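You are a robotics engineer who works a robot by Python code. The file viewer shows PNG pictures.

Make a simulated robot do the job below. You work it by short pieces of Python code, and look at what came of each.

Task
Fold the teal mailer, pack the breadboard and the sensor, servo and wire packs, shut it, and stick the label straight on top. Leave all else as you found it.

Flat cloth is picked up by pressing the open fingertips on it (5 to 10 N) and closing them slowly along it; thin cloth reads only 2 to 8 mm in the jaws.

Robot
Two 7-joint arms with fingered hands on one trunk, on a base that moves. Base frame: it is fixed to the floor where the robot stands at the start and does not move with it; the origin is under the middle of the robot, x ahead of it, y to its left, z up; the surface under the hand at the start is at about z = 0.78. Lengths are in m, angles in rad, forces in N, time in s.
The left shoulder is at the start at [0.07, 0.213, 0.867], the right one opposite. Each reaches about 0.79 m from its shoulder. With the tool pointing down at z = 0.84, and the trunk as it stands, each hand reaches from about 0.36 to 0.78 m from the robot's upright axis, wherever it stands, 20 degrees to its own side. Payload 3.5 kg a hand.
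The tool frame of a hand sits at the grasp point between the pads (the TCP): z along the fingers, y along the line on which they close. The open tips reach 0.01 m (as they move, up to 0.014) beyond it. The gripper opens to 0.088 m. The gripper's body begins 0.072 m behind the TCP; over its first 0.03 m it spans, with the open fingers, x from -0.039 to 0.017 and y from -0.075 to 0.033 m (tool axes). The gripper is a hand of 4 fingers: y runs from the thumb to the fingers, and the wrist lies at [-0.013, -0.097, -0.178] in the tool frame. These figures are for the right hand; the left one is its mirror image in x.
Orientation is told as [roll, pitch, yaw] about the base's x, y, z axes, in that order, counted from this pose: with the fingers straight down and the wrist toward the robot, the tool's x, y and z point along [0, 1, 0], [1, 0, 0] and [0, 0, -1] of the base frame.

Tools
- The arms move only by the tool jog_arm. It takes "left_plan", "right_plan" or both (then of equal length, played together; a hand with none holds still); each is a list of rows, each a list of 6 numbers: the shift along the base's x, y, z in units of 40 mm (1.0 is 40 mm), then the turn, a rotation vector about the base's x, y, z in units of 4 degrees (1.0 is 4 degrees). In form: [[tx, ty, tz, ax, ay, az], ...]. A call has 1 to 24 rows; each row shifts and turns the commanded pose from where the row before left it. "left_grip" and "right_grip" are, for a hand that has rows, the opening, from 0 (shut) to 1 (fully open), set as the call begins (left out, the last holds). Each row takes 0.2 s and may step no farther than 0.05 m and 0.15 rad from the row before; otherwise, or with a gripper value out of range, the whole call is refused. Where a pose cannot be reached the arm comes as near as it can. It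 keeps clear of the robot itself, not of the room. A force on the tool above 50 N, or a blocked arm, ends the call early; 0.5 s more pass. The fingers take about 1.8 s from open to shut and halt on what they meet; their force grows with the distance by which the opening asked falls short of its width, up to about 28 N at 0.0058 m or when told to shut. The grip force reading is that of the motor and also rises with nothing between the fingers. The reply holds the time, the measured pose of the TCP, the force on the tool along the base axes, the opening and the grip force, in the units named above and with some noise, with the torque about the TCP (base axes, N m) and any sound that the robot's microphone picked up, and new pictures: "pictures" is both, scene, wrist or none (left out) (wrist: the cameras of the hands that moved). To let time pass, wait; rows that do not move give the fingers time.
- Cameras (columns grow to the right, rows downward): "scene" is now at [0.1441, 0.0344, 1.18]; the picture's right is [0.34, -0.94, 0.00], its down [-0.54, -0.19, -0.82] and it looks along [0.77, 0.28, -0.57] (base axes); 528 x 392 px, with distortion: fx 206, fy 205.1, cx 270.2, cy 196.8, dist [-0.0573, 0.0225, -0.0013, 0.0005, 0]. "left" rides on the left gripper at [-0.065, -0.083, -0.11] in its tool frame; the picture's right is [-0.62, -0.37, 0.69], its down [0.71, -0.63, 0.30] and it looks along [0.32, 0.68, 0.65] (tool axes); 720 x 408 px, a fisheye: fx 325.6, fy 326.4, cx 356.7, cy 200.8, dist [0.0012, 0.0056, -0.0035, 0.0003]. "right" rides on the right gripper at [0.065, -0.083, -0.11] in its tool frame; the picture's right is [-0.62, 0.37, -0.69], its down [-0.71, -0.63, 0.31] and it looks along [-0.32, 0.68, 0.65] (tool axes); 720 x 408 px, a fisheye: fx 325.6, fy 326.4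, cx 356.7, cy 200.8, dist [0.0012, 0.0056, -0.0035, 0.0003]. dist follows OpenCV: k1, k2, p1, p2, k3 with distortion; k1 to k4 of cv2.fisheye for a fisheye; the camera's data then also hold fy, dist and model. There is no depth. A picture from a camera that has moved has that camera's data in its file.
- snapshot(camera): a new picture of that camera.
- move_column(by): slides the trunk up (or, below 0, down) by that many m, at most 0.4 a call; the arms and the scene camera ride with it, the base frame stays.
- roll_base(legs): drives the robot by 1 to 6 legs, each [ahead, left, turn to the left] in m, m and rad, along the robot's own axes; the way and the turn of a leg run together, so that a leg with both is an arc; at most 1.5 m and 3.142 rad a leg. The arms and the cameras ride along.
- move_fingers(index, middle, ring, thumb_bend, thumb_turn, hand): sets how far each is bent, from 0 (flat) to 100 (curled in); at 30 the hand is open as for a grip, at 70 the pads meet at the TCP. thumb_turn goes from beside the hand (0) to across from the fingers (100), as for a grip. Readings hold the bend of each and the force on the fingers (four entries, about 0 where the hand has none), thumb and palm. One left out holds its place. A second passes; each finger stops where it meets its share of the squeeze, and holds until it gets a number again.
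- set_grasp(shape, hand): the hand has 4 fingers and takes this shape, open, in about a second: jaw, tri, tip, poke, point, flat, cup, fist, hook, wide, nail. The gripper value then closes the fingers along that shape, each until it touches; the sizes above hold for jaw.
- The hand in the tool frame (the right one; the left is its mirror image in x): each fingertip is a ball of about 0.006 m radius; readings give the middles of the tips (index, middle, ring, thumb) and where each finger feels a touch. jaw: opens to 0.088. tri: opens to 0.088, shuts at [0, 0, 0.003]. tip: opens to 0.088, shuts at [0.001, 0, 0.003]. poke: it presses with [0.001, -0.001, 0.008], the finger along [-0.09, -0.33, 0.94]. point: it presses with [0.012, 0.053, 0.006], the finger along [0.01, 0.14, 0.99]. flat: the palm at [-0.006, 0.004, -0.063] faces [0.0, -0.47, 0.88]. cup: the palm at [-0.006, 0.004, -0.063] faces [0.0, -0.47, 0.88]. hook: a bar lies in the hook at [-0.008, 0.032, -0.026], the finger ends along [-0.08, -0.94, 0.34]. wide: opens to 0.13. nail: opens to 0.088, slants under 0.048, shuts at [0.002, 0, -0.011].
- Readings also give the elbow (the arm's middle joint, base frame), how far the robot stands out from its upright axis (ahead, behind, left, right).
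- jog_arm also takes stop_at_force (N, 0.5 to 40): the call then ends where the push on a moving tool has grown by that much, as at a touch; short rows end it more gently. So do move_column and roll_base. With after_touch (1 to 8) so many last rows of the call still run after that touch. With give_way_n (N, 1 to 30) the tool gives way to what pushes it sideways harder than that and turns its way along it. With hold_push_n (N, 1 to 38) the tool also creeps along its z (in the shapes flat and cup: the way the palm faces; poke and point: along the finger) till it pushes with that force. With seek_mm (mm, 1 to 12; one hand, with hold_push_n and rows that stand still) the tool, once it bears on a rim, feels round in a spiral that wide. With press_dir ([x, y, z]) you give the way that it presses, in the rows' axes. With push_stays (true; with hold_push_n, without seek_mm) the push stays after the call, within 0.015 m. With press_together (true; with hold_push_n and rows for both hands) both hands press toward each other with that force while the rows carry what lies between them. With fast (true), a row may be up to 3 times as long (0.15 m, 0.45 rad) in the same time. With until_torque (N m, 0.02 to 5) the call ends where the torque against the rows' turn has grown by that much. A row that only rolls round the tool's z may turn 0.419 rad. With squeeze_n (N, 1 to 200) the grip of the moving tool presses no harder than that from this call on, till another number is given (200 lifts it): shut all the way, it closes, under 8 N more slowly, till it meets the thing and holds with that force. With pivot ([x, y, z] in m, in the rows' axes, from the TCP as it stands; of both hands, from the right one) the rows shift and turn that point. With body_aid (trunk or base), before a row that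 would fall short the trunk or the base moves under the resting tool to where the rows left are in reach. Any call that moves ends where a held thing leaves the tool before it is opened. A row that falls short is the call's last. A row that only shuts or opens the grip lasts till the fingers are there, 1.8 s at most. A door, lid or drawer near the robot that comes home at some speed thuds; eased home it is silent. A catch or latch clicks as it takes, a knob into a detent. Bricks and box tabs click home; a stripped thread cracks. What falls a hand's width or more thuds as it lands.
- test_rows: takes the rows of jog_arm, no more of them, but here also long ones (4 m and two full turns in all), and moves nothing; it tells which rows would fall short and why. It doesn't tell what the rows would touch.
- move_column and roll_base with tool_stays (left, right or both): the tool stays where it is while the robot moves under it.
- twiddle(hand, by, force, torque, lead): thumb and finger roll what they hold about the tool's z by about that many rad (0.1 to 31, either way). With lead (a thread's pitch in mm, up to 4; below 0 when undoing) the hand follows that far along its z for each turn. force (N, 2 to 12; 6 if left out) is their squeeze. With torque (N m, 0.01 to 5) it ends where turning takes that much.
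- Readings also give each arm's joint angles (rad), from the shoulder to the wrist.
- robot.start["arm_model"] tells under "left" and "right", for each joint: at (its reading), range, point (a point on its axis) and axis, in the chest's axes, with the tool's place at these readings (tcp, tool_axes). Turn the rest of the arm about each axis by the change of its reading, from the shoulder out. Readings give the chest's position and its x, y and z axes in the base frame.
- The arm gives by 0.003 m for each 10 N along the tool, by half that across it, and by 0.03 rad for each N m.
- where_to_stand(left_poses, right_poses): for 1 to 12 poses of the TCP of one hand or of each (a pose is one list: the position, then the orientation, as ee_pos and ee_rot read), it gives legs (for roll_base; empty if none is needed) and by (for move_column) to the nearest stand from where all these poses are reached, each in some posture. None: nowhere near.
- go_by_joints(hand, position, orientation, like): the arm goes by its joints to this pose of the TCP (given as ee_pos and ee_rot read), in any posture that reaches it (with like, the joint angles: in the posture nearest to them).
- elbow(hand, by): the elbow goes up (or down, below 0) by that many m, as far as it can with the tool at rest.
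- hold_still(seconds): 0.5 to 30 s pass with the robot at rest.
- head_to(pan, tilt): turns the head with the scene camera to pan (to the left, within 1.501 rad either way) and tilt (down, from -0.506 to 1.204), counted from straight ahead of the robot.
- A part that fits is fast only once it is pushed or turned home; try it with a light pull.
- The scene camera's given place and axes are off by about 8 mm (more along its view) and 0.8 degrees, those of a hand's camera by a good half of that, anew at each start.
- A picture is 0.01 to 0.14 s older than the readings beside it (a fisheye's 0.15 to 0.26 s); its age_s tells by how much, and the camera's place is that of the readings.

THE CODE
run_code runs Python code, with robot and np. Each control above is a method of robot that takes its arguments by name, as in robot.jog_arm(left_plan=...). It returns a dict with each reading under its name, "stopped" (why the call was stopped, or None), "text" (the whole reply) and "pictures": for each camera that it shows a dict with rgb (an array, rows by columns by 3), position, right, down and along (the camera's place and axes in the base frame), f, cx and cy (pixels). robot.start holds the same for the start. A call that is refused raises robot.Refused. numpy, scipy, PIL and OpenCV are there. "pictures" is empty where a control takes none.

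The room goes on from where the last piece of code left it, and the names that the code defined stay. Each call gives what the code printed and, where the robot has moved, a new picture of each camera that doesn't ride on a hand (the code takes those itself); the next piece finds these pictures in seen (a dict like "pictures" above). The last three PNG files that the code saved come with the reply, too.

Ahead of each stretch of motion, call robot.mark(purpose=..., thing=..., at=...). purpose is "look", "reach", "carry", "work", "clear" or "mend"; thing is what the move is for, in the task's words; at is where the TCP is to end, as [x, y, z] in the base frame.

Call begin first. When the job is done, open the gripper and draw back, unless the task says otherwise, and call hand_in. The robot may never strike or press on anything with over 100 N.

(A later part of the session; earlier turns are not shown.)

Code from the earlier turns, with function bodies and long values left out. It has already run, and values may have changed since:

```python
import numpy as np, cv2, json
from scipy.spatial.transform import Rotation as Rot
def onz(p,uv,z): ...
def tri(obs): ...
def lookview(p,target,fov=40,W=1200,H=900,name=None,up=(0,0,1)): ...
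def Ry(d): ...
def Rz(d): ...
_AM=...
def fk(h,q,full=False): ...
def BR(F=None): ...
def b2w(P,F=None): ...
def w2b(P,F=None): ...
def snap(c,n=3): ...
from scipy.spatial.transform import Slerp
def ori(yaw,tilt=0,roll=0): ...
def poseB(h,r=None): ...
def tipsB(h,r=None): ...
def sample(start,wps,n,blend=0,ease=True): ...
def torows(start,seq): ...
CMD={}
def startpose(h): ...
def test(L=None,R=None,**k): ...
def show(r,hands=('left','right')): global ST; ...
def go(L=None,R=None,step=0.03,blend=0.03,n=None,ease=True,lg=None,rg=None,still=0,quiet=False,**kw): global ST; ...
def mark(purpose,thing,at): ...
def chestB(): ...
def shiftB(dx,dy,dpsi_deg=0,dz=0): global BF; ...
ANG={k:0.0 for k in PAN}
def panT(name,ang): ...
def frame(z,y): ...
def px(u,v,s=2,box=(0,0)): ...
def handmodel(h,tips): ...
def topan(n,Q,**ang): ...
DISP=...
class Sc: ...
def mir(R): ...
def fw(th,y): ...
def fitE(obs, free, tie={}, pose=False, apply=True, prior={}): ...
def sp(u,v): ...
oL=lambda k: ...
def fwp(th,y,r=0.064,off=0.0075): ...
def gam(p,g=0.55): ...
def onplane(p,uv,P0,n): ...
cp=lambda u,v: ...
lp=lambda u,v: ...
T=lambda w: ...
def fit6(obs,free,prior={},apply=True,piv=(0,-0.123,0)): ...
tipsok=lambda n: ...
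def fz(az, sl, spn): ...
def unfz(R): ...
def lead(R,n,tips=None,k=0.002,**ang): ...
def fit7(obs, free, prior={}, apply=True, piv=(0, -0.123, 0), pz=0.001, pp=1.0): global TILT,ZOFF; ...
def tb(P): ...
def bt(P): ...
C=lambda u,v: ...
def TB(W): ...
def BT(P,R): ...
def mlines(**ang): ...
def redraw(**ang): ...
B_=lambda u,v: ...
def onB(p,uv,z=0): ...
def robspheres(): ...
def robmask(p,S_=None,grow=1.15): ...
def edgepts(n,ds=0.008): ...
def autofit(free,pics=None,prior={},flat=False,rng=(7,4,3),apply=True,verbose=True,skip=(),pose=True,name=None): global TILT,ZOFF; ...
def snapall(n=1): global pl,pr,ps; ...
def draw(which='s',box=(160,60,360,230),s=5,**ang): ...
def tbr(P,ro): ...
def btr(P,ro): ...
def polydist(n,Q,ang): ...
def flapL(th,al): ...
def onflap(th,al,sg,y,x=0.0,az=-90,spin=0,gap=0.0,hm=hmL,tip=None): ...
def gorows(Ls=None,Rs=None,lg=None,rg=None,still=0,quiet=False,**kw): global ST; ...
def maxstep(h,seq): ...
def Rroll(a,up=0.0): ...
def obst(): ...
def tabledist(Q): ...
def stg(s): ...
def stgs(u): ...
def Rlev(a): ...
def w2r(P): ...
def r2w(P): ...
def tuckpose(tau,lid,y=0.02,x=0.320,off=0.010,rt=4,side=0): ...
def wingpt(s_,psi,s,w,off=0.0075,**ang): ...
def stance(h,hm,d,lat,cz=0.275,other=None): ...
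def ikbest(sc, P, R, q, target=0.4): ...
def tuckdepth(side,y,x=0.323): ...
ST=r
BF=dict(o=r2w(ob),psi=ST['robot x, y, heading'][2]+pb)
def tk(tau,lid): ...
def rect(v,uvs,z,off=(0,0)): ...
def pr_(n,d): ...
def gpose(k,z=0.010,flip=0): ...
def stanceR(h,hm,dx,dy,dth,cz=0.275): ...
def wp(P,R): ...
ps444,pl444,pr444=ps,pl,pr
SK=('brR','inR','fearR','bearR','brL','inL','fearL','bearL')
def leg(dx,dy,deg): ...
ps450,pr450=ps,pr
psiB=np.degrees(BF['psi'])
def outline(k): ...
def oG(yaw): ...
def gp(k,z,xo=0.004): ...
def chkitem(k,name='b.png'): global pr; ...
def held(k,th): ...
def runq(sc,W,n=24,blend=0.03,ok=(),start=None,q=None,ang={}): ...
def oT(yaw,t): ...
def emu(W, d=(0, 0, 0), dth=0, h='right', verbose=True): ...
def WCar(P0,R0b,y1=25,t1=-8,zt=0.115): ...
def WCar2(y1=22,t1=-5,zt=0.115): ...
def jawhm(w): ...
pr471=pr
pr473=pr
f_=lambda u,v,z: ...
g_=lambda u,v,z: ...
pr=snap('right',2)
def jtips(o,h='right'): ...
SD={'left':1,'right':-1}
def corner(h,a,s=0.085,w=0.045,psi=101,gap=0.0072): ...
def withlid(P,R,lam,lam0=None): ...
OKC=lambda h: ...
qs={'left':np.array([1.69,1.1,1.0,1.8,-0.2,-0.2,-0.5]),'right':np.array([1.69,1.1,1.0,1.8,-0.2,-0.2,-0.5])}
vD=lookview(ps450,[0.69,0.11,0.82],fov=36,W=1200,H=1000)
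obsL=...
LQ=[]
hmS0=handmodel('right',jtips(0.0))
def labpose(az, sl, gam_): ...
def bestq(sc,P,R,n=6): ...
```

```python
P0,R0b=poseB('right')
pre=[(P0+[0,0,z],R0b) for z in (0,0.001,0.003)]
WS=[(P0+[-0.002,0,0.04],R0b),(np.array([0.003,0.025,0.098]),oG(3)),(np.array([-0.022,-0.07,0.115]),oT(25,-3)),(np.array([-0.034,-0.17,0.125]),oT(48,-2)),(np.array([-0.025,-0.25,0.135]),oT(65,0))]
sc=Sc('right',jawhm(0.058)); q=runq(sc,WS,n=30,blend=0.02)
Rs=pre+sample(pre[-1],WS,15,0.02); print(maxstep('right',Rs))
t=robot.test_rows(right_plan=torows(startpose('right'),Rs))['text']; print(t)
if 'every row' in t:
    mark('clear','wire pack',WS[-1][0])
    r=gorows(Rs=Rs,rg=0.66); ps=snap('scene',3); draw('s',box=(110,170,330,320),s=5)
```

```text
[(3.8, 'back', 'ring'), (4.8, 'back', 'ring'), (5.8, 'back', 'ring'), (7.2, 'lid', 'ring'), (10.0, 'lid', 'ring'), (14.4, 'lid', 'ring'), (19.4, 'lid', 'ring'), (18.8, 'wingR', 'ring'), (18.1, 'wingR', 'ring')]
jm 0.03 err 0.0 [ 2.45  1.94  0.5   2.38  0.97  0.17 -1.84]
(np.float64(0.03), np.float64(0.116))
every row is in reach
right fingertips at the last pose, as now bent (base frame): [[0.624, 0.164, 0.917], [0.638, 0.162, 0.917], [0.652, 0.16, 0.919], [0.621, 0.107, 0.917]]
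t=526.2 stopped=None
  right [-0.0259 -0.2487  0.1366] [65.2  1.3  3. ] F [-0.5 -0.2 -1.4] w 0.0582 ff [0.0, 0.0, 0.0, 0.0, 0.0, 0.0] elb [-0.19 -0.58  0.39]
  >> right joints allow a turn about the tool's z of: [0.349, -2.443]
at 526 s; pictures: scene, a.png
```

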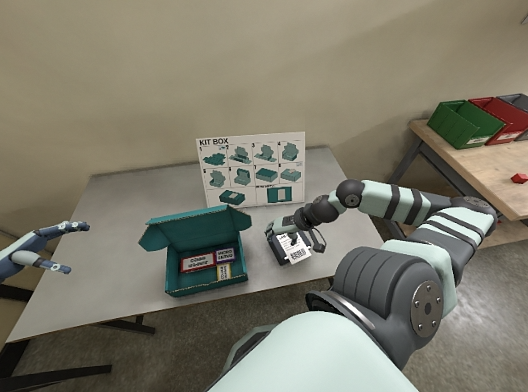

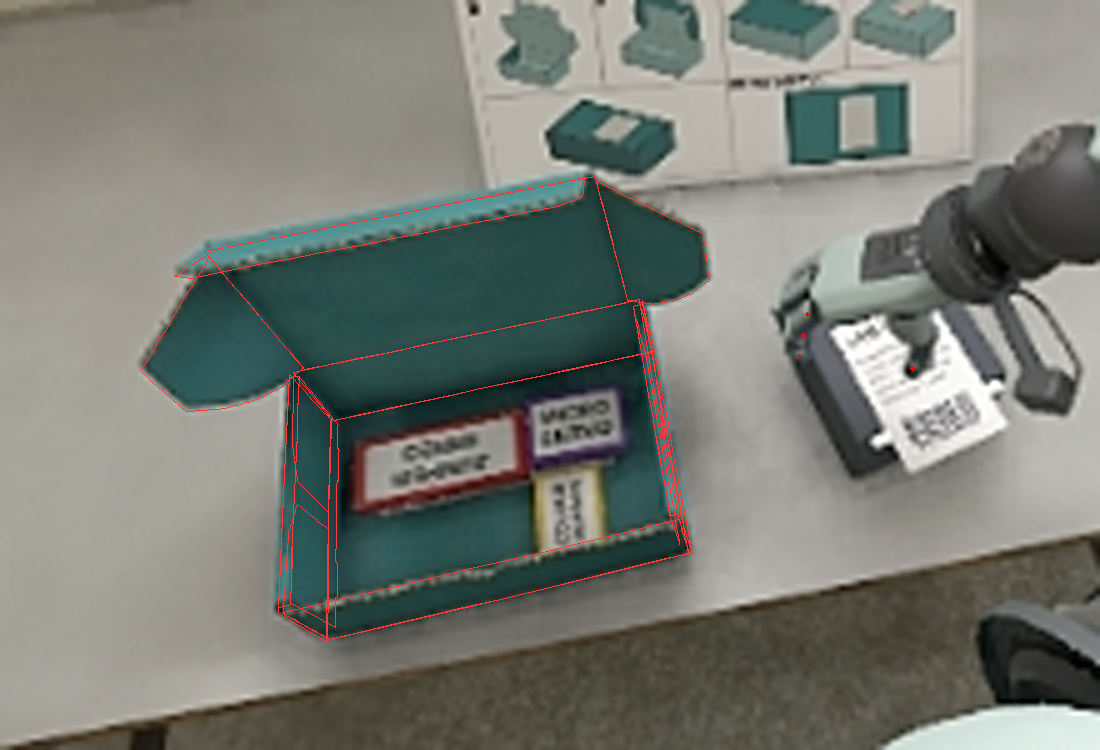

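```python
tg=w2r(b2w([-0.54,0,0])); dth=psiB-np.degrees(ST['robot x, y, heading'][2]); print(tg,dth,leg(tg[0],tg[1],dth))
mark('reach','teal mailer lid',poseB('right')[0])
r=robot.roll_base(legs=[leg(tg[0],tg[1],dth)],tool_stays='both'); CMD.clear(); show(r)
r=robot.move_column(by=-0.18,tool_stays='right'); CMD.clear(); show(r)
r=robot.head_to(pan=0.0,tilt=0.85); show(r)
print(chestB()[0].round(3),r['right_joint angles'],r['left_joint angles'])
snapall(4); draw('slr',box=(130,60,430,280),s=4)
```

```text
[-0.0453  0.1745  0.0016] -24.561894513142953 [-0.08198060589703515, 0.16214379974244703, -0.42868592978187414]
t=530.7 stopped=None
  left [-0.0124  0.2287  0.3165] [ -8.4   8.2 -67.6] F [ 0.2  0.3 -0.3] w 0.0853 ff [0.0, 0.0, 0.1, 0.0, 0.0, 0.0] elb [-0.36  0.49  0.47]
  right [-0.023  -0.249   0.1372] [65.4  1.3  3. ] F [0.1 0.3 0.6] w 0.0582 ff [0.1, 0.0, 0.1, 0.0, 0.0, 0.1] elb [-0.27 -0.42  0.5 ]
t=534.0 stopped=None
  left [-0.013   0.2288  0.137 ] [ -8.4   8.2 -67.6] F [-0.2 -0.2 -0.8] w 0.0853 ff [0.1, 0.0, 0.0, 0.0, 0.0, 0.0] elb [-0.35  0.49  0.28]
  right [-0.0245 -0.2484  0.1387] [65.4  1.3  3. ] F [-0.2 -0.6 -0.6] w 0.0582 ff [0.0, 0.0, 0.0, 0.1, 0.0, 0.0] elb [-0.31 -0.42  0.41]
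t=535.4 stopped=None
  left [-0.0132  0.229   0.137 ] [ -8.4   8.2 -67.6] F [-0.6  0.5  1.1] w 0.0853 ff [0.1, 0.0, 0.1, 0.0, 0.0, 0.0] elb [-0.35  0.49  0.28]
  right [-0.0244 -0.2485  0.1367] [65.4  1.3  3. ] F [-0.   0.6  0.2] w 0.0582 ff [0.1, 0.0, 0.1, 0.0, 0.0, 0.0] elb [-0.31 -0.42  0.41]
[-0.534  0.004  0.272] [2.405, 0.852, 0.572, 1.621, 0.468, -0.761, -1.641] [1.819, 1.278, 0.941, 1.703, -0.152, -0.585, -0.48]
at 535 s; pictures: scene, a.png, b.png, c.png
```

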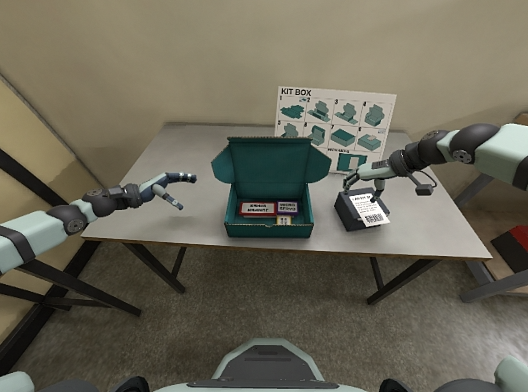

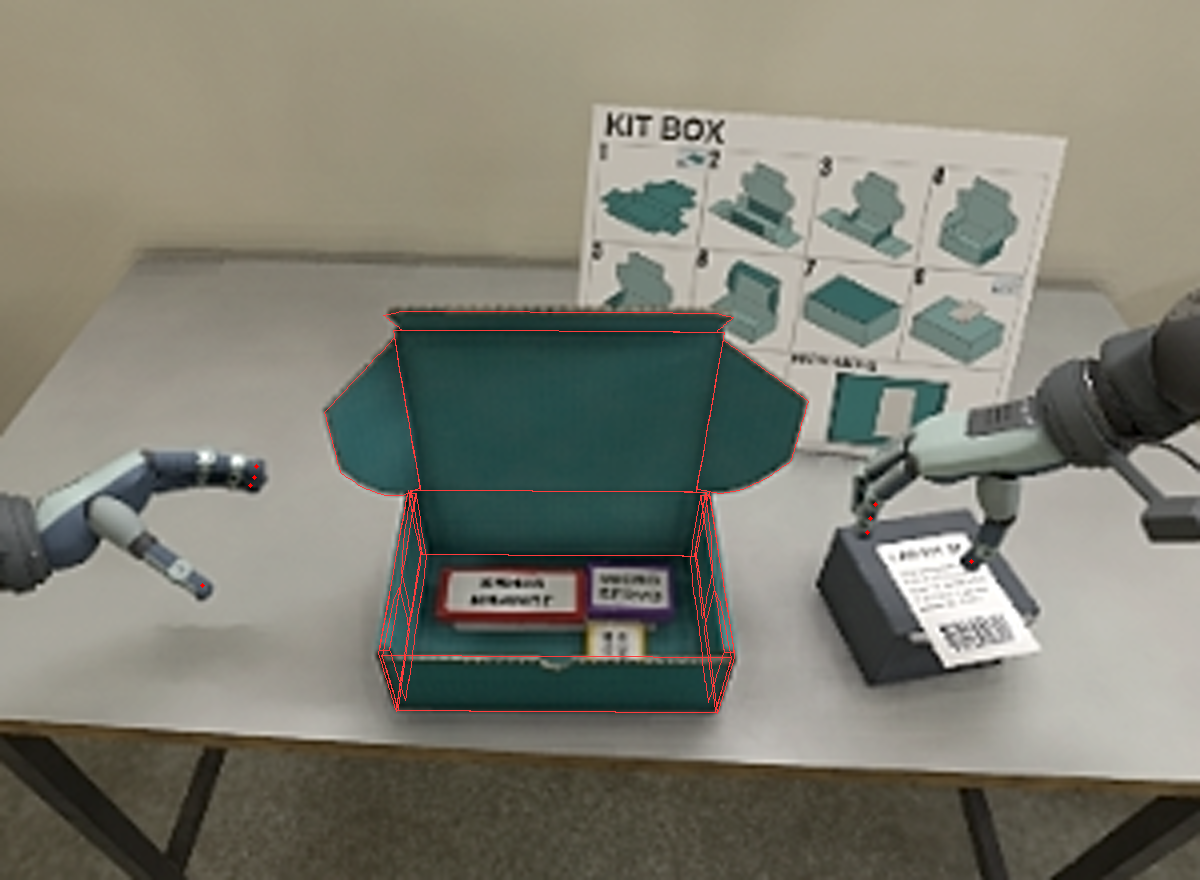

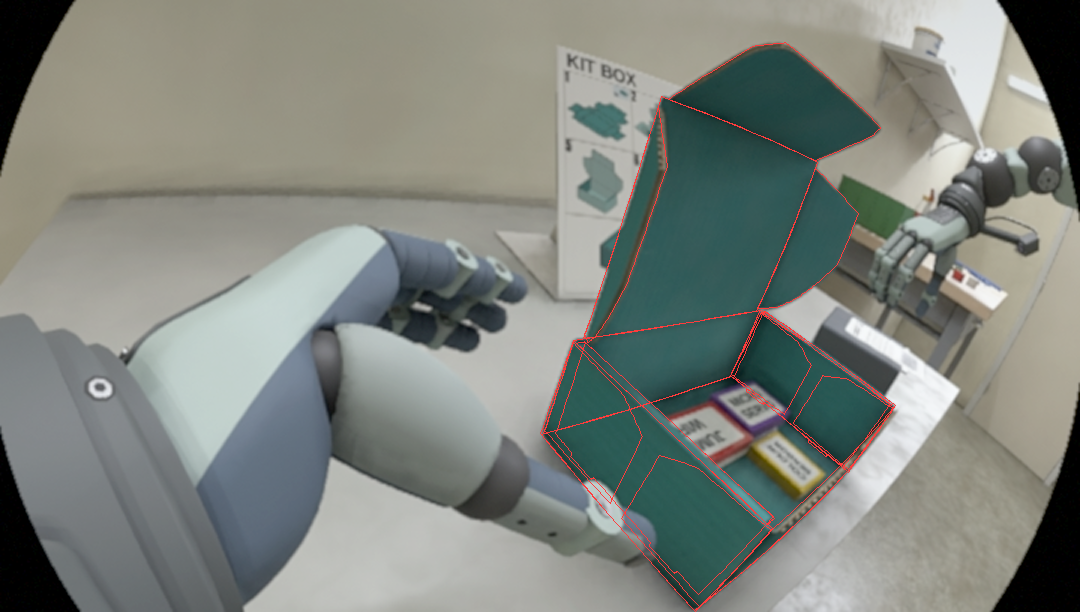

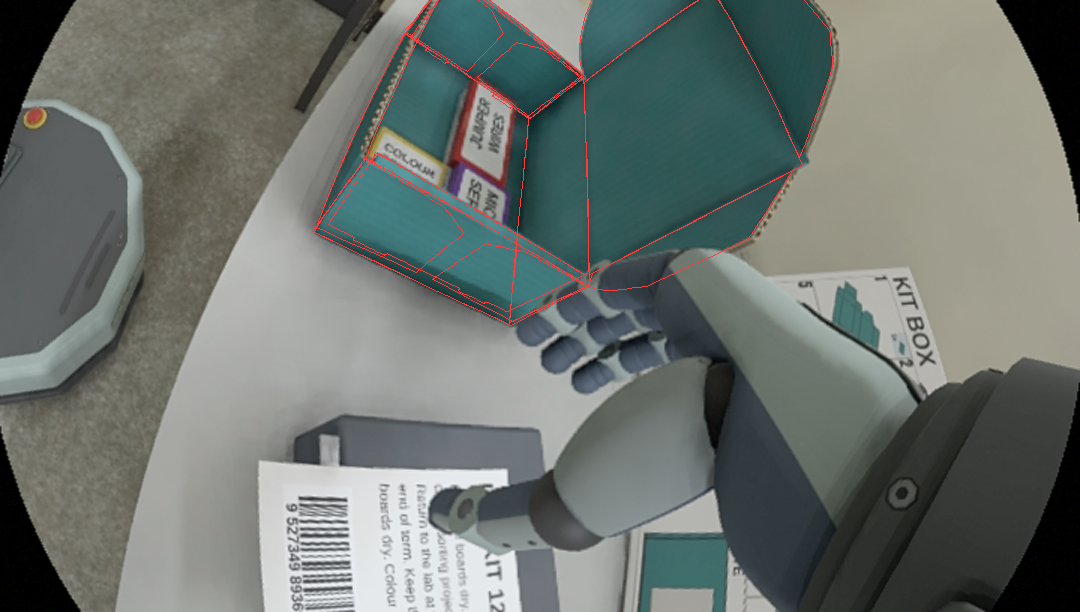

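```python
pr535,ps535=pr,ps
autofit(['front','back','lid','tuck','wingL','wingR'],prior={'back':(88,2),'front':(89,1.5)},skip=SK,flat=True)
psiB=np.degrees(BF['psi'])
AC=(-118,4,88); SC=0.088
def sweep(h,psi):
    P,R,o,F=corner(h,AC,SC,0.046); w=0.046+0.007*np.radians(101-max(psi,62))
    return wingpt(SD[h],psi,SC,w,0.008)-R@jtips(o,h)[3],R
P,R,oC,F=corner('left',AC,SC,0.046); print(oC,F.round(3))
WA={}
for h,p0 in (('left',37),('right',19)):
    Pp,Rc=sweep(h,p0); s_=SD[h]; P0,R0_=startpose(h); Rm=Slerp([0,1],Rot.from_matrix([R0_,Rc]))([0.55,0.95]).as_matrix()
    WA[h]=[(np.array([0.045,s_*0.25,0.158]),Rm[0]),(Pp+[0.014,s_*0.05,0],Rm[1]),(Pp,Rc)]
    sc=Sc(h,handmodel(h,jtips(oC,h) if h=='right' else jtips(0.07,h))); print(h,Pp.round(3)); q=runq(sc,WA[h],n=16,blend=0.03); sc.sethm(handmodel(h,jtips(oC,h)))
    for psi in (35,55,75,90,101):
        q,e,mg,D=sc.ev(*sweep(h,psi),q,{'wing'+h[0].upper():psi},OKC(h)); print('  ',psi,round(e,4),mg.min().round(2),sc.worst(D,2))
    for lam in (20,40,50):
        q,e,mg,D=sc.ev(*withlid(*sweep(h,101),lam),q,{'wing'+h[0].upper():101,'lid':lam},OKC(h)); print('  lid',lam,round(e,4),mg.min().round(2),sc.worst(D,2))
test(L=WA['left'],R=WA['right'],n=14)
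```

```text
shift [ 0.0008 -0.0008] turn 0.17 roll 0.01 pitch -0.01 z -0.0015 {'front': 87.7, 'back': 88.7, 'lid': 0.8, 'tuck': 47.8, 'wingL': 49.5, 'wingR': 34.1} n [229, 229, 146] med 0.29
0.0489843623834822 [[ 0.096  0.081 -0.007]
 [ 0.082  0.082 -0.008]
 [ 0.068  0.085 -0.011]]
left [0.086 0.145 0.167]
[(14.8, 'wingL', 'thumbtip'), (7.9, 'wingL', 'thumbtip')]
jm 0.16 err 0.001 [ 1.38  0.56  1.57  0.66  0.   -1.31 -0.26]
   35 0.0001 0.6 [(10.9, 'wingL', 'thumb'), (41.0, 'lid', 'idx')]
   55 0.0001 0.8 [(10.0, 'wingL', 'idxtip'), (23.2, 'lid', 'idx')]
   75 0.0 0.88 [(6.8, 'wingL', 'idxtip'), (11.2, 'lid', 'idx')]
   90 0.0 0.92 [(9.3, 'lid', 'idx'), (15.0, 'wingL', 'idx')]
   101 0.0001 0.94 [(10.0, 'lid', 'idx'), (18.8, 'wingL', 'thumb')]
  lid 20 0.0001 1.02 [(10.0, 'lid', 'idx'), (18.8, 'wingL', 'thumb')]
  lid 40 0.0 1.05 [(10.0, 'lid', 'idx'), (18.8, 'wingL', 'thumb')]
  lid 50 0.0 1.04 [(10.0, 'lid', 'idx'), (13.7, 'brL', 'thumbtip')]
right [ 0.101 -0.151  0.167]
[(12.4, 'wingR', 'thumbtip')]
jm 0.02 err 0.03 [ 1.38  0.3   1.56  0.12 -0.   -1.59 -0.26]
   35 0.0001 0.02 [(10.9, 'wingR', 'thumb'), (26.4, 'room', 'arm')]
   55 0.0 0.02 [(3.7, 'room', 'arm'), (10.0, 'wingR', 'idxtip')]
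   75 0.0 0.02 [(-6.7, 'room', 'arm'), (6.8, 'wingR', 'idxtip')]
   90 0.0 0.02 [(-9.7, 'room', 'arm'), (9.3, 'lid', 'idx')]
   101 0.0 0.02 [(-10.9, 'room', 'arm'), (10.0, 'lid', 'idx')]
  lid 20 0.0052 0.02 [(-32.2, 'room', 'arm'), (10.0, 'lid', 'idx')]
  lid 40 0.0285 0.02 [(-42.9, 'room', 'arm'), (10.0, 'lid', 'idx')]
  lid 50 0.0219 0.02 [(-42.0, 'room', 'arm'), (10.0, 'lid', 'idx')]
14 rows: left hand would fall short: row 10 (row 10: the arm is stretched; short by 0.003 m and 0.0 rad; another posture of the arm reaches the last pose; with body_aid the robot looks for a place from which the rows are in reach)
right hand would fall short: row 9, 10, 11, 12 (row 9: the arm is stretched; short by 0.02 m and 0.14 rad; the last pose is in reach with the trunk moved by -0.05 m; with body_aid the robot looks for a place from which the rows are in reach)
left fingertips at the last pose, as now bent (base frame): [[0.672, 0.533, 0.956], [0.671, 0.534, 0.941], [0.674, 0.537, 0.928], [0.575, 0.556, 0.948]]
right fingertips at the last pose, as now bent (base frame): [[0.744, 0.294, 0.956], [0.745, 0.294, 0.941], [0.748, 0.291, 0.927], [0.694, 0.244, 0.949]]
at 535 s; pictures: scene
```

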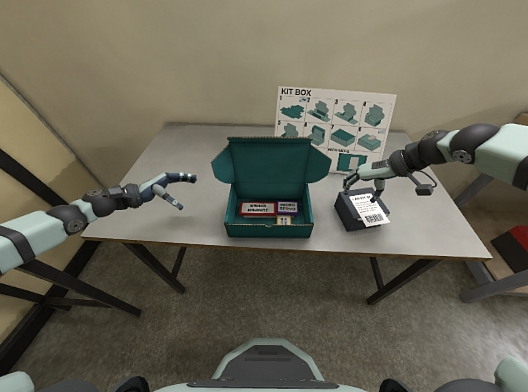

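```python
AC=(-116,5,88)
P,R,oC,F=corner('left',AC,SC,0.046); print(oC,F.round(3))
def sweep(h,psi):
    u=np.clip((psi-30)/(101-30),0,1); az=-99+(AC[0]+99)*u; R=fz(az,AC[1]+8*(1-u),AC[2]); R=R if h=='left' else mir(R)
    w=0.046+0.007*1.24*np.radians(101-max(psi,66))
    return wingpt(SD[h],psi,SC,w,0.008)-R@jtips(oC,h)[3],R
for h,p0 in (('left',37),('right',20)):
    Pp,Rc=sweep(h,p0); s_=SD[h]; P0,R0_=startpose(h); Rm=Slerp([0,1],Rot.from_matrix([R0_,Rc]))([0.55,0.93]).as_matrix()
    WA[h]=[(np.array([0.045,s_*0.245,0.158]),Rm[0]),(Pp+[0.004,s_*0.045,0],Rm[1]),(Pp,Rc)]
    sc=Sc(h,handmodel(h,jtips(oC,h) if h=='right' else jtips(0.06,h))); print(h,Pp.round(3)); q=runq(sc,WA[h],n=16,blend=0.03); sc.sethm(handmodel(h,jtips(oC,h)))
    for psi in (35,55,75,90,101):
        q,e=ikbest(sc,*sweep(h,psi),q); q,e,mg,D=sc.ev(*sweep(h,psi),q,{'wing'+h[0].upper():psi},OKC(h)); print('  ',psi,round(e,4),mg.min().round(2),sc.worst(D,2))
    for lam in (20,40,50):
        q,e,mg,D=sc.ev(*withlid(*sweep(h,101),lam),q,{'wing'+h[0].upper():101,'lid':lam},OKC(h)); print('  lid',lam,round(e,4),mg.min().round(2),sc.worst(D,2))
W_={h:sample(startpose(h),WA[h],12,0.03)+[sweep(h,p) for p in (45,60,75,90,101)]+[withlid(*sweep(h,101),l) for l in (10,20,30,40,50)] for h in WA}
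print(robot.test_rows(**{h+'_plan':torows(startpose(h),W_[h]) for h in WA})['text'])
```

```text
0.0478861047887738 [[ 0.096  0.084 -0.007]
 [ 0.082  0.085 -0.008]
 [ 0.068  0.088 -0.012]]
left [0.088 0.155 0.168]
[(18.9, 'wingL', 'thumbtip'), (12.5, 'wingL', 'thumbtip'), (7.3, 'wingL', 'thumbtip')]
jm 0.85 err 0.0 [ 1.59  0.84  1.17  1.21 -0.28 -0.71 -0.09]
   35 0.0 1.18 [(5.0, 'wingL', 'thumb'), (44.5, 'lid', 'thumbtip')]
   55 0.0 1.15 [(12.5, 'wingL', 'thumb'), (33.3, 'lid', 'idx')]
   75 0.0 1.12 [(3.6, 'wingL', 'idxtip'), (13.5, 'lid', 'idx')]
   90 0.0 1.06 [(9.4, 'lid', 'idx'), (11.4, 'wingL', 'ringtip')]
   101 0.0 0.99 [(9.7, 'lid', 'idx'), (19.0, 'wingL', 'thumb')]
  lid 20 0.0001 0.92 [(9.7, 'lid', 'idx'), (19.0, 'wingL', 'thumb')]
  lid 40 0.0 0.75 [(9.7, 'lid', 'idx'), (19.0, 'wingL', 'thumb')]
  lid 50 0.0 0.67 [(9.7, 'lid', 'idx'), (13.6, 'brL', 'thumbtip')]
right [ 0.102 -0.161  0.168]
[(11.7, 'wingR', 'thumbtip')]
jm 0.6 err 0.0 [ 1.4   0.82  1.66  1.12  0.22 -0.76 -0.45]
   35 0.0 0.9 [(5.0, 'wingR', 'thumb'), (44.5, 'lid', 'thumbtip')]
   55 0.0 0.89 [(12.5, 'wingR', 'thumb'), (33.3, 'lid', 'idx')]
   75 0.0 0.88 [(3.6, 'wingR', 'idxtip'), (13.5, 'lid', 'idx')]
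   90 0.0 0.88 [(9.4, 'lid', 'idx'), (11.4, 'wingR', 'ringtip')]
   101 0.0 0.89 [(9.7, 'lid', 'idx'), (19.0, 'wingR', 'thumb')]
  lid 20 0.0001 0.89 [(9.7, 'lid', 'idx'), (19.0, 'wingR', 'thumb')]
  lid 40 0.0001 0.92 [(9.7, 'lid', 'idx'), (11.1, 'room', 'wrist')]
  lid 50 0.0 0.95 [(-2.9, 'room', 'wrist'), (9.7, 'lid', 'idx')]
every row is in reach
left fingertips at the last pose, as now bent (base frame): [[0.584, 0.463, 0.943], [0.595, 0.466, 0.933], [0.605, 0.472, 0.927], [0.522, 0.492, 0.87]]
right fingertips at the last pose, as now bent (base frame): [[0.621, 0.31, 0.932], [0.633, 0.313, 0.923], [0.645, 0.312, 0.916], [0.596, 0.27, 0.88]]
at 535 s; pictures: scene
```

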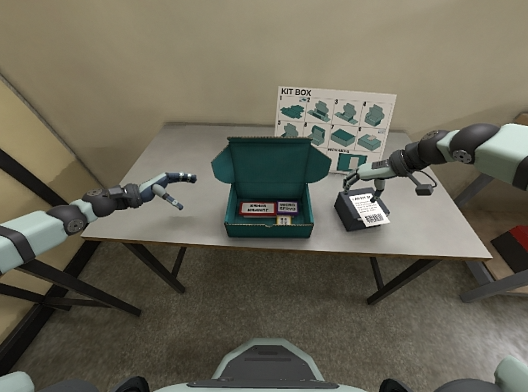

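```python
Ql=onz(pr535,np.array([px(259,461,1.5),px(507,469,1.5)]),0.856); print(Ql.round(4),LQ[0],np.linalg.norm(Ql[1]-Ql[0]))
print(tri([(pr535,px(507,469,1.5)),(pr471,px(489,98)),(pr473,px(552,13))]), tri([(pr535,px(259,461,1.5)),(vD,np.array([699.,754]))]))
LAB=np.array([LQ[0],LQ[1],LQ[2],LQ[0]+LQ[2]-LQ[1]]); LAB[:,2]=0.857; DISP=np.array(DISP); DISP[:,2]=0.855
for a in [(-116,18,92),(-116,18,96),(-116,18,100),(-116,22,98)]:
    P,R,o,F=corner('left',a,SC,0.046); print(a,round(o,4),F.round(4).tolist())
AC=(-116,19,97); SC=0.094
P,R,oC,F=corner('left',AC,SC,0.046); print(oC,F.round(3))
def sweep(h,psi):
    u=np.clip((psi-30)/(85-30),0,1); az=-100+(AC[0]+100)*u; R=fz(az,AC[1],AC[2]-6*(1-u)); R=R if h=='left' else mir(R)
    w=0.046+0.007*1.15*np.radians(101-max(psi,66))
    return wingpt(SD[h],psi,SC,w,0.008)-R@jtips(oC,h)[3],R
for h,p0 in (('left',37),('right',20)):
    Pp,Rc=sweep(h,p0); s_=SD[h]; P0,R0_=startpose(h); Rm=Slerp([0,1],Rot.from_matrix([R0_,Rc]))([0.55,0.93]).as_matrix()
    WA[h]=[(np.array([0.045,s_*0.245,0.162]),Rm[0]),(Pp+[0.004,s_*0.045,0],Rm[1]),(Pp,Rc)]
    sc=Sc(h,handmodel(h,jtips(oC,h) if h=='right' else jtips(0.06,h))); print(h,Pp.round(3)); q=runq(sc,WA[h],n=16,blend=0.03); sc.sethm(handmodel(h,jtips(oC,h)))
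    if h=='left': continue
    for psi in (35,55,65,75,85,101):
        q,e=ikbest(sc,*sweep(h,psi),q); q,e,mg,D=sc.ev(*sweep(h,psi),q,{'wing'+h[0].upper():psi},OKC(h)); print('  ',psi,round(e,4),mg.min().round(2),sc.worst(D,2))
    for lam in (20,40,50):
        q,e,mg,D=sc.ev(*withlid(*sweep(h,101),lam),q,{'wing'+h[0].upper():101,'lid':lam},OKC(h)); print('  lid',lam,round(e,4),mg.min().round(2),sc.worst(D,3))
W_={h:sample(startpose(h),WA[h],12,0.03)+[sweep(h,p) for p in (45,60,75,90,101)]+[withlid(*sweep(h,101),l) for l in (10,20,30,40,50)] for h in WA}
print(robot.test_rows(**{h+'_plan':torows(startpose(h),W_[h]) for h in WA})['text'])
```

```text
[[0.5741 0.0984 0.856 ]
 [0.6766 0.1516 0.856 ]] [0.676  0.151  0.8549] 0.11548072887926372
(array([0.6761, 0.1507, 0.8553]), [array([-1.4,  0.9]), array([ 1.6, -1. ]), array([1.9, 0.4])]) (array([0.5744, 0.0988, 0.8525]), [array([-0.4,  0.1]), array([-0.7, -0.5])])
(-116, 18, 92) 0.0476 [[0.091, 0.0834, -0.0072], [0.0775, 0.0875, -0.0088], [0.0652, 0.0938, -0.0124]]
(-116, 18, 96) 0.0469 [[0.087, 0.0848, -0.0072], [0.0736, 0.0894, -0.0079], [0.0612, 0.0961, -0.0107]]
(-116, 18, 100) 0.0466 [[0.0831, 0.0862, -0.0074], [0.0698, 0.0911, -0.0072], [0.0574, 0.0982, -0.0091]]
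(-116, 22, 98) 0.0465 [[0.0851, 0.0858, -0.0072], [0.072, 0.0914, -0.0079], [0.0602, 0.0991, -0.0105]]
0.04669750428563961 [[ 0.092  0.085 -0.007]
 [ 0.079  0.09  -0.008]
 [ 0.066  0.097 -0.01 ]]
left [0.087 0.154 0.172]
[(18.7, 'wingL', 'thumbtip'), (12.2, 'wingL', 'thumbtip'), (7.0, 'wingL', 'thumbtip')]
jm 0.85 err 0.0 [ 1.73  0.83  1.1   1.25 -0.12 -0.7  -0.14]
right [ 0.102 -0.16   0.172]
[(11.6, 'wingR', 'thumbtip')]
jm 0.6 err 0.0 [ 1.53  0.82  1.53  1.14  0.29 -0.73 -0.44]
   35 0.0 1.04 [(4.5, 'wingR', 'thumb'), (44.1, 'lid', 'thumbtip')]
   55 0.0 1.07 [(11.9, 'wingR', 'thumb'), (31.4, 'lid', 'idx')]
   65 0.0 1.08 [(7.3, 'wingR', 'idxtip'), (20.3, 'lid', 'idx')]
   75 0.0 1.09 [(2.5, 'wingR', 'midtip'), (11.9, 'lid', 'idx')]
   85 0.0 1.07 [(3.3, 'wingR', 'ringtip'), (8.9, 'lid', 'idx')]
   101 0.0002 1.08 [(9.6, 'lid', 'idx'), (12.7, 'wingR', 'ringtip')]
  lid 20 0.0 1.07 [(9.6, 'lid', 'idx'), (12.7, 'wingR', 'ringtip'), (49.9, 'tuck', 'idx')]
  lid 40 0.0 0.9 [(9.6, 'lid', 'idx'), (12.7, 'wingR', 'ringtip'), (34.7, 'brR', 'thumbtip')]
  lid 50 0.0 0.86 [(9.6, 'lid', 'idx'), (12.7, 'wingR', 'ringtip'), (17.6, 'brR', 'thumbtip')]
every row is in reach
left fingertips at the last pose, as now bent (base frame): [[0.588, 0.466, 0.939], [0.597, 0.473, 0.929], [0.605, 0.483, 0.924], [0.515, 0.489, 0.876]]
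right fingertips at the last pose, as now bent (base frame): [[0.625, 0.309, 0.93], [0.637, 0.307, 0.921], [0.649, 0.303, 0.915], [0.59, 0.268, 0.884]]
at 535 s; pictures: scene
```

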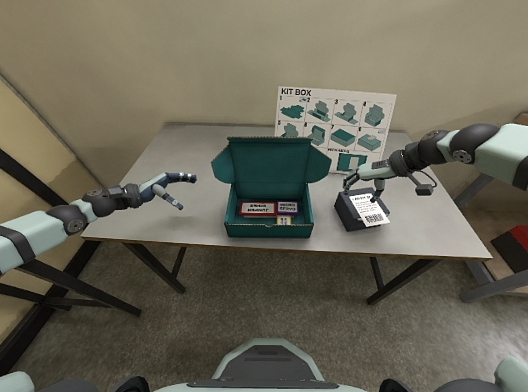

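```python
oC=0.0482
for h,p0 in (('left',37),('right',20)):
    Pp,Rc=sweep(h,p0); WA[h][-1]=(Pp,Rc)
mark('reach','teal mailer lid',WA['right'][-1][0])
r=go(L=WA['left'],R=WA['right'],n=14,lg=0.548,rg=0.548,squeeze_n=200)
snapall(3); autofit(['lid','wingL','wingR'],skip=SK,flat=True); draw('slr',box=(160,90,380,260),s=5)
for h in ('left','right'): print(h,topan('wing'+h[0].upper(),tipsB(h)[3]).round(4),ST[h+'_fingertips'])
```

```text
t=539.5 stopped=None
  left [0.086  0.1537 0.1703] [-11.6  -1.7 -71. ] F [0.  0.1 0.3] w 0.0478 ff [0.1, 0.0, 0.1, 0.0, 0.0, 0.0] elb [-0.25  0.42  0.3 ]
  right [ 0.1054 -0.1588  0.1719] [ 9.8 -0.9 70.9] F [-0.6 -0.1  0.3] w 0.0472 ff [0.0, 0.0, 0.1, 0.1, 0.1, 0.1] elb [-0.25 -0.41  0.27]
  >> left joints allow a turn about the tool's z of: [0.873, -1.571]
  >> right joints allow a turn about the tool's z of: [1.396, -0.873]
shift [-0.0008  0.    ] turn -0.18 roll -0.05 pitch 0.00 z -0.0010 {'lid': 0.3, 'wingL': 49.2, 'wingR': 33.3} n [210, 84, 83] med 0.25
left [ 0.2497  0.1617 -0.0176] [[-0.0048, 0.0301, 0.0037], [0.0098, 0.0298, 0.0033], [0.0222, 0.0309, -0.0002], [-0.0004, -0.0296, 0.0016]]
right [ 0.25   -0.1564 -0.0217] [[0.0049, 0.0297, 0.0029], [-0.0091, 0.0297, 0.0034], [-0.0241, 0.0299, 0.0001], [-0.0004, -0.0301, 0.0029]]
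at 540 s; pictures: scene, a.png, b.png, c.png
```

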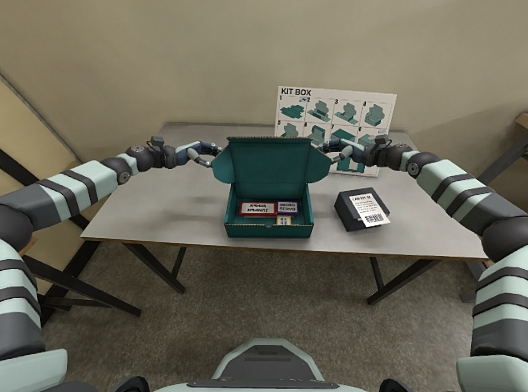

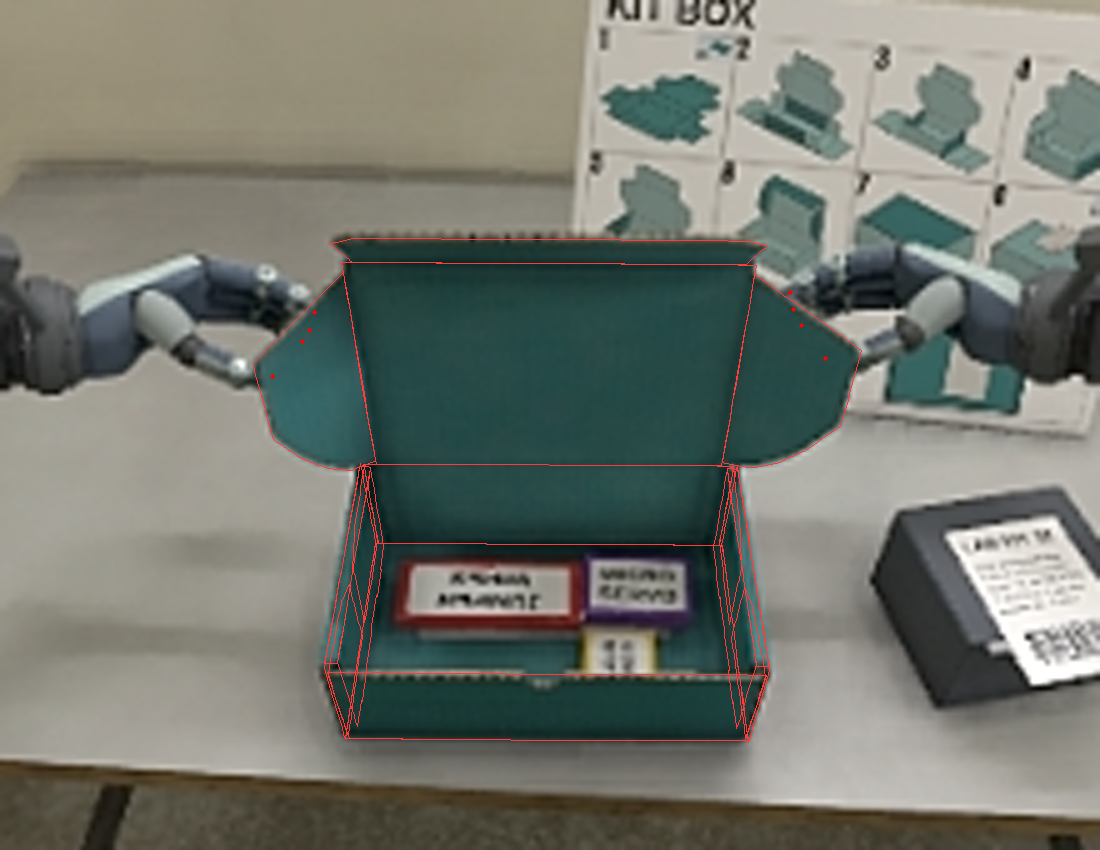

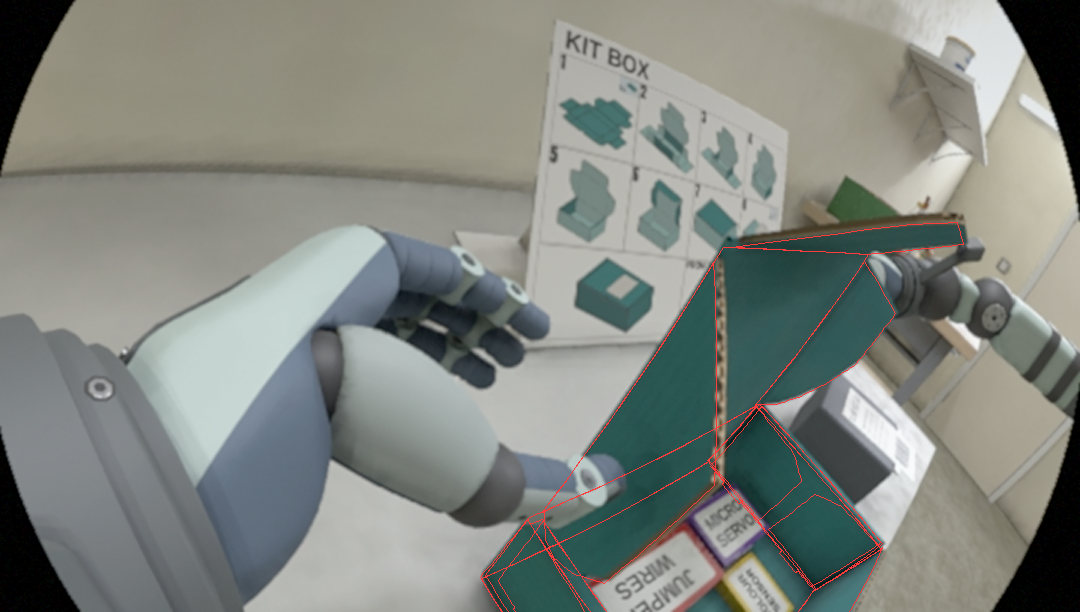

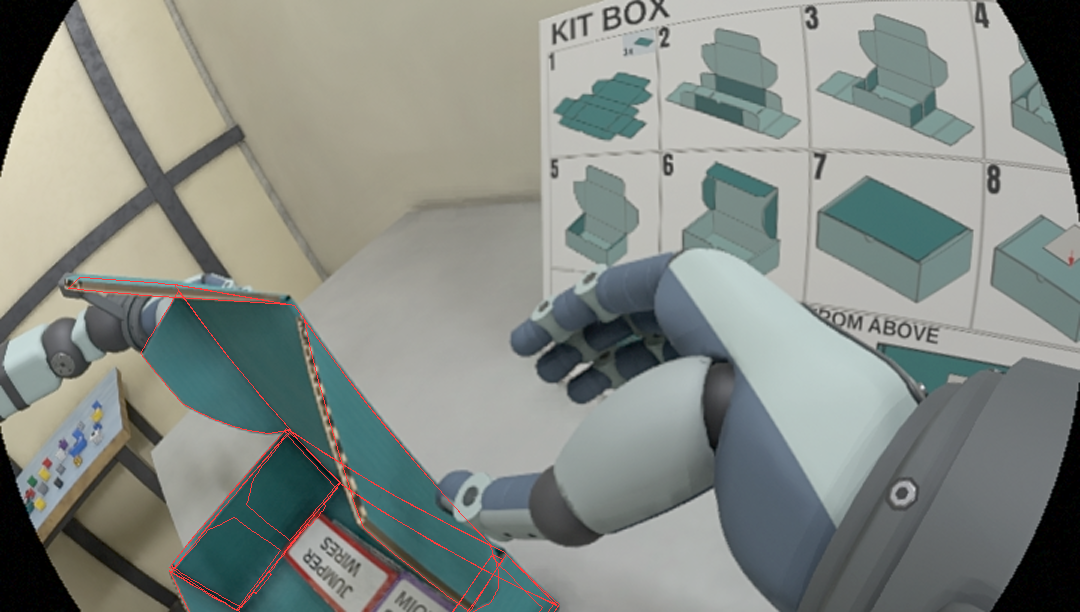

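```python
u=np.arange(1,15)/14; e_=lambda u:0.6*u+0.4*(0.5-0.5*np.cos(np.pi*u))
Ls=[sweep('left',37+64*e_(min(x/0.87,1))) for x in u]; Rs=[sweep('right',20+81*e_(x)) for x in u]
print(maxstep('left',Ls),maxstep('right',Rs),Ls[-1][0],Rs[-1][0])
mark('work','teal mailer lid wings',Rs[-1][0])
r=gorows(Ls,Rs,still=2)
def status(free,prior={},flat=False,box=(160,90,380,260),**k):
    snapall(3); autofit(free,prior=prior,skip=SK,flat=flat,**k); draw('slr',box=box,s=5)
    for h in ('left','right'):
        T=bt(tipsB(h)); print(h,'thumb on wing',(topan('wing'+h[0].upper(),T[3])-[0.157,SD[h]*0.113,0]).round(4),'fingers on lid',(topan('lid',T[:3])-[0.157,0,0]).round(3).tolist(),'meanF',(np.array(ST.get(h+'_mean force',[0,0,0]))@BR()).round(2))
ANG.update(wingL=100,wingR=100)
status(['back','lid','wingL','wingR'],prior={'back':(89,2)})
```

```text
(np.float64(0.007), np.float64(0.031)) (np.float64(0.007), np.float64(0.034)) [0.0647 0.1014 0.1698] [ 0.0647 -0.1014  0.1698]
t=543.2 stopped=None
  left [0.0642 0.1019 0.1696] [-23.9  -6.5 -71. ] F [-0.7  3.3  0.7] w 0.0473 ff [0.0, 0.0, 0.0, 0.1, 3.0, 0.0] elb [-0.22  0.39  0.3 ]
  right [ 0.0648 -0.102   0.1698] [23.9 -6.7 71. ] F [-0.3 -3.7  0.5] w 0.049 ff [0.0, 0.0, 0.1, 0.0, 4.5, 0.0] elb [-0.23 -0.38  0.28]
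  >> left_touch: [-, -, -, [-0.0015, -0.0265, 0.0064]]
  >> right_touch: [-, -, -, [0.003, -0.0341, 0.0106]]
  >> left joints allow a turn about the tool's z of: [0.873, -1.396]
  >> right joints allow a turn about the tool's z of: [1.396, -0.873]
shift [0.0005 0.0112] turn -10.41 roll -0.69 pitch 1.03 z -0.0000 {'back': 86.9, 'lid': 11.0, 'wingL': 106.5, 'wingR': 101.9} n [182, 39, 13] med 0.38
left thumb on wing [ 0.1065  0.0556 -0.0069] fingers on lid [[0.096, 0.087, -0.001], [0.083, 0.092, 0.001], [0.072, 0.1, 0.001]] meanF [-0.85  2.85  0.37]
right thumb on wing [ 0.0983 -0.0147 -0.0068] fingers on lid [[0.091, -0.081, -0.032], [0.078, -0.085, -0.032], [0.064, -0.093, -0.034]] meanF [ 0.29 -3.51  0.24]
at 543 s; pictures: scene, a.png, b.png, c.png
```

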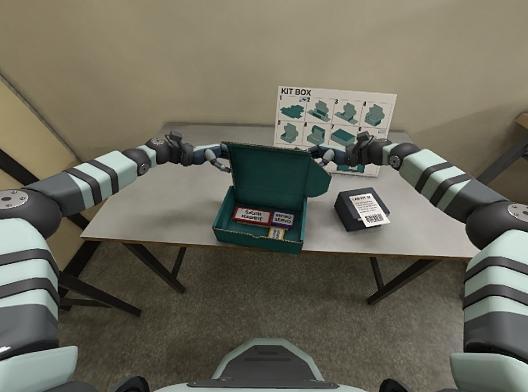

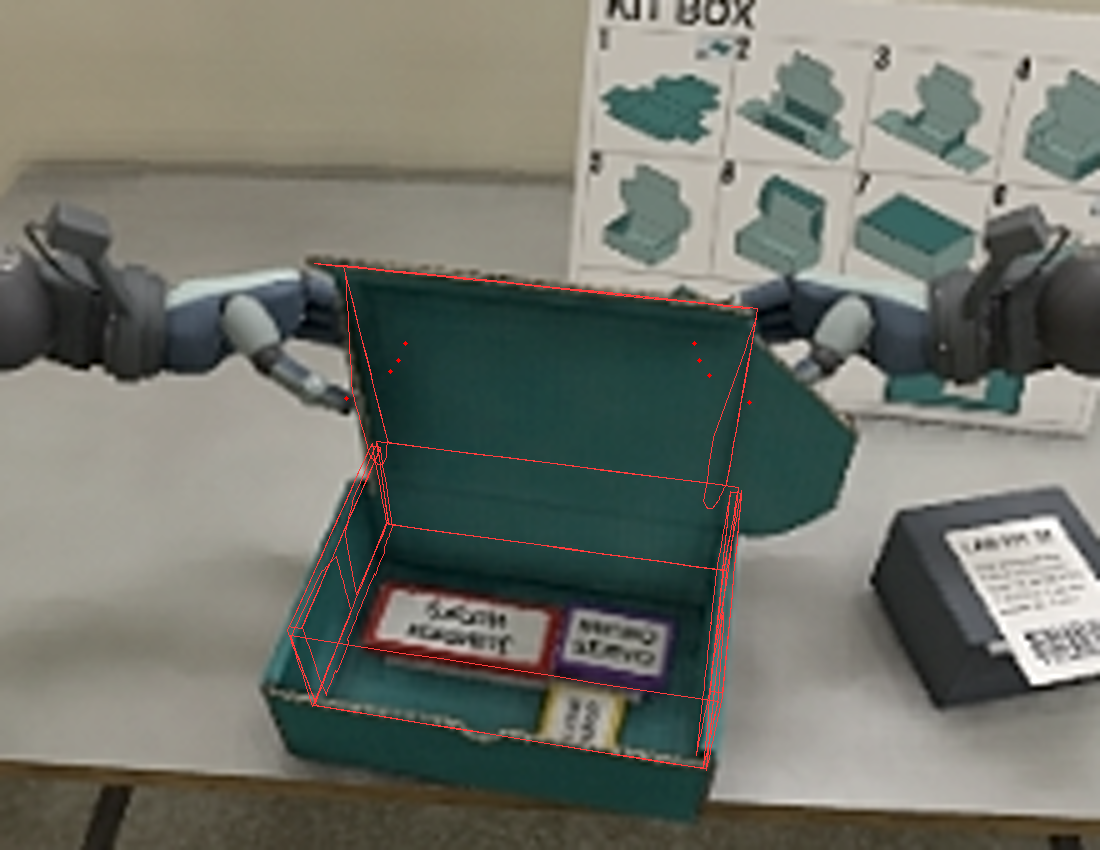

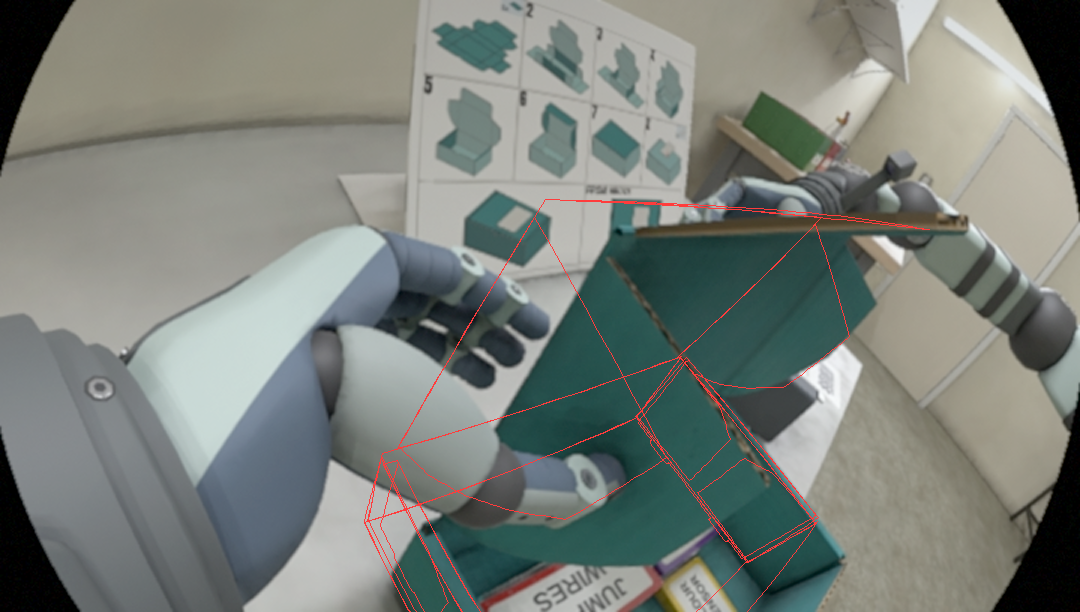

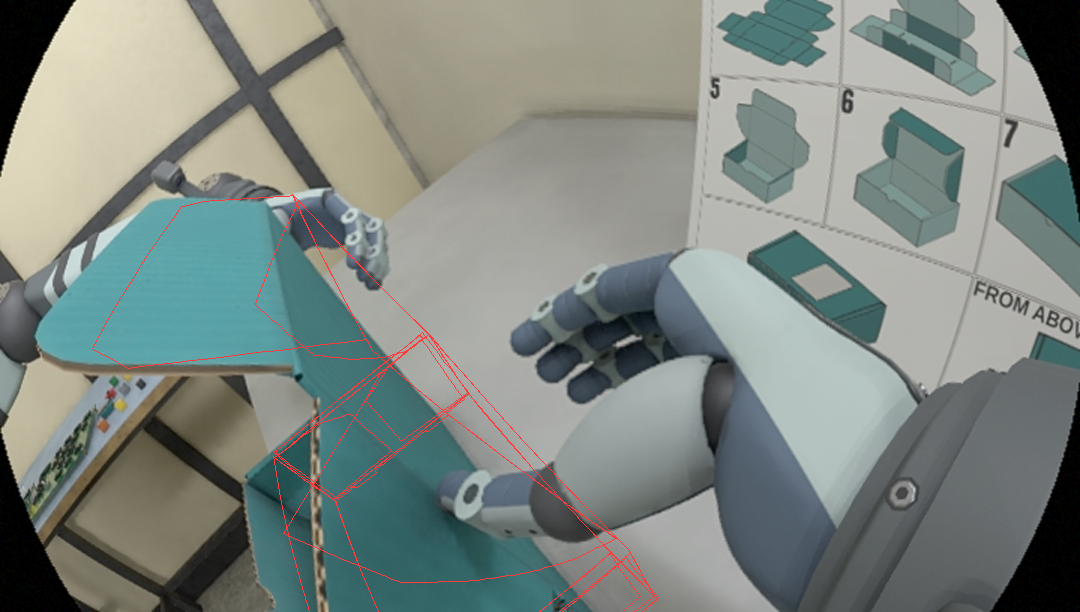

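```python
BFbad=dict(BF); TILT=[0,0]; ZOFF=-0.001
A=w2b(onz(ps,px(263,688,5,(160,90))[None],0.7826+0.078)[0]); B=w2b(onz(ps,px(713,760,5,(160,90))[None],0.7826+0.078)[0]); print(A,B,np.linalg.norm(A-B))
v=(A-B)[:2]/np.linalg.norm((A-B)[:2]); n_=np.array([v[1],-v[0]]); c_=(A+B)[:2]/2+n_*0.081; print(c_,np.degrees(np.arctan2(n_[1],n_[0])))
shiftB(c_[0],c_[1],np.degrees(np.arctan2(n_[1],n_[0]))); ANG.update(wingR=45,wingL=100,lid=0,back=89)
autofit(['back','lid','tuck','wingL','wingR'],prior={'back':(89,2)},skip=SK,rng=(12,8,5))
status(['back','lid','tuck','wingL','wingR'],prior={'back':(89,2)},box=(160,100,380,280))
print(w2r(b2w([[-0.08,0.123,0],[-0.08,-0.123,0],[0,0,0]])).round(3)); show(ST)
```

```text
[-0.1183  0.1234  0.078 ] [-0.1162 -0.1208  0.078 ] 0.24420735123988307
[-0.0362  0.002 ] 0.5092775483013874
shift [ 0.0002 -0.0024] turn -0.31 roll -0.77 pitch -0.29 z 0.0003 {'back': 85.4, 'lid': 4.9, 'tuck': 46.2, 'wingL': 116.0, 'wingR': 36.8} n [217, 71, 112] med 0.39
shift [-0.      0.0005] turn -0.14 roll -0.14 pitch -0.31 z -0.0005 {'back': 84.8, 'lid': 6.7, 'tuck': 45.1, 'wingL': 115.3, 'wingR': 36.0} n [211, 79, 108] med 0.34
left thumb on wing [ 0.0967  0.0298 -0.0056] fingers on lid [[0.092, 0.088, -0.028], [0.078, 0.094, -0.027], [0.067, 0.101, -0.028]] meanF [-0.85  2.85  0.37]
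right thumb on wing [ 0.0941  0.0045 -0.0098] fingers on lid [[0.091, -0.08, -0.059], [0.077, -0.084, -0.06], [0.064, -0.092, -0.063]] meanF [ 0.29 -3.51  0.24]
[[ 0.445  0.15   0.002]
 [ 0.402 -0.092  0.002]
 [ 0.502  0.015  0.002]]
t=543.2 stopped=None
  left [0.0824 0.1005 0.1696] [-13.6  -6.5 -71. ] F [-1.3  3.1  0.7] w 0.0473 ff [0.0, 0.0, 0.0, 0.1, 3.0, 0.0] elb [-0.25  0.33  0.3 ]
  right [ 0.1196 -0.1     0.1698] [34.2 -6.7 71. ] F [ 0.3 -3.8  0.5] w 0.049 ff [0.0, 0.0, 0.1, 0.0, 4.5, 0.0] elb [-0.12 -0.43  0.28]
  >> left_touch: [-, -, -, [-0.0015, -0.0265, 0.0064]]
  >> right_touch: [-, -, -, [0.003, -0.0341, 0.0106]]
  >> left joints allow a turn about the tool's z of: [0.873, -1.396]
  >> right joints allow a turn about the tool's z of: [1.396, -0.873]
at 543 s; pictures: a.png, b.png, c.png
```

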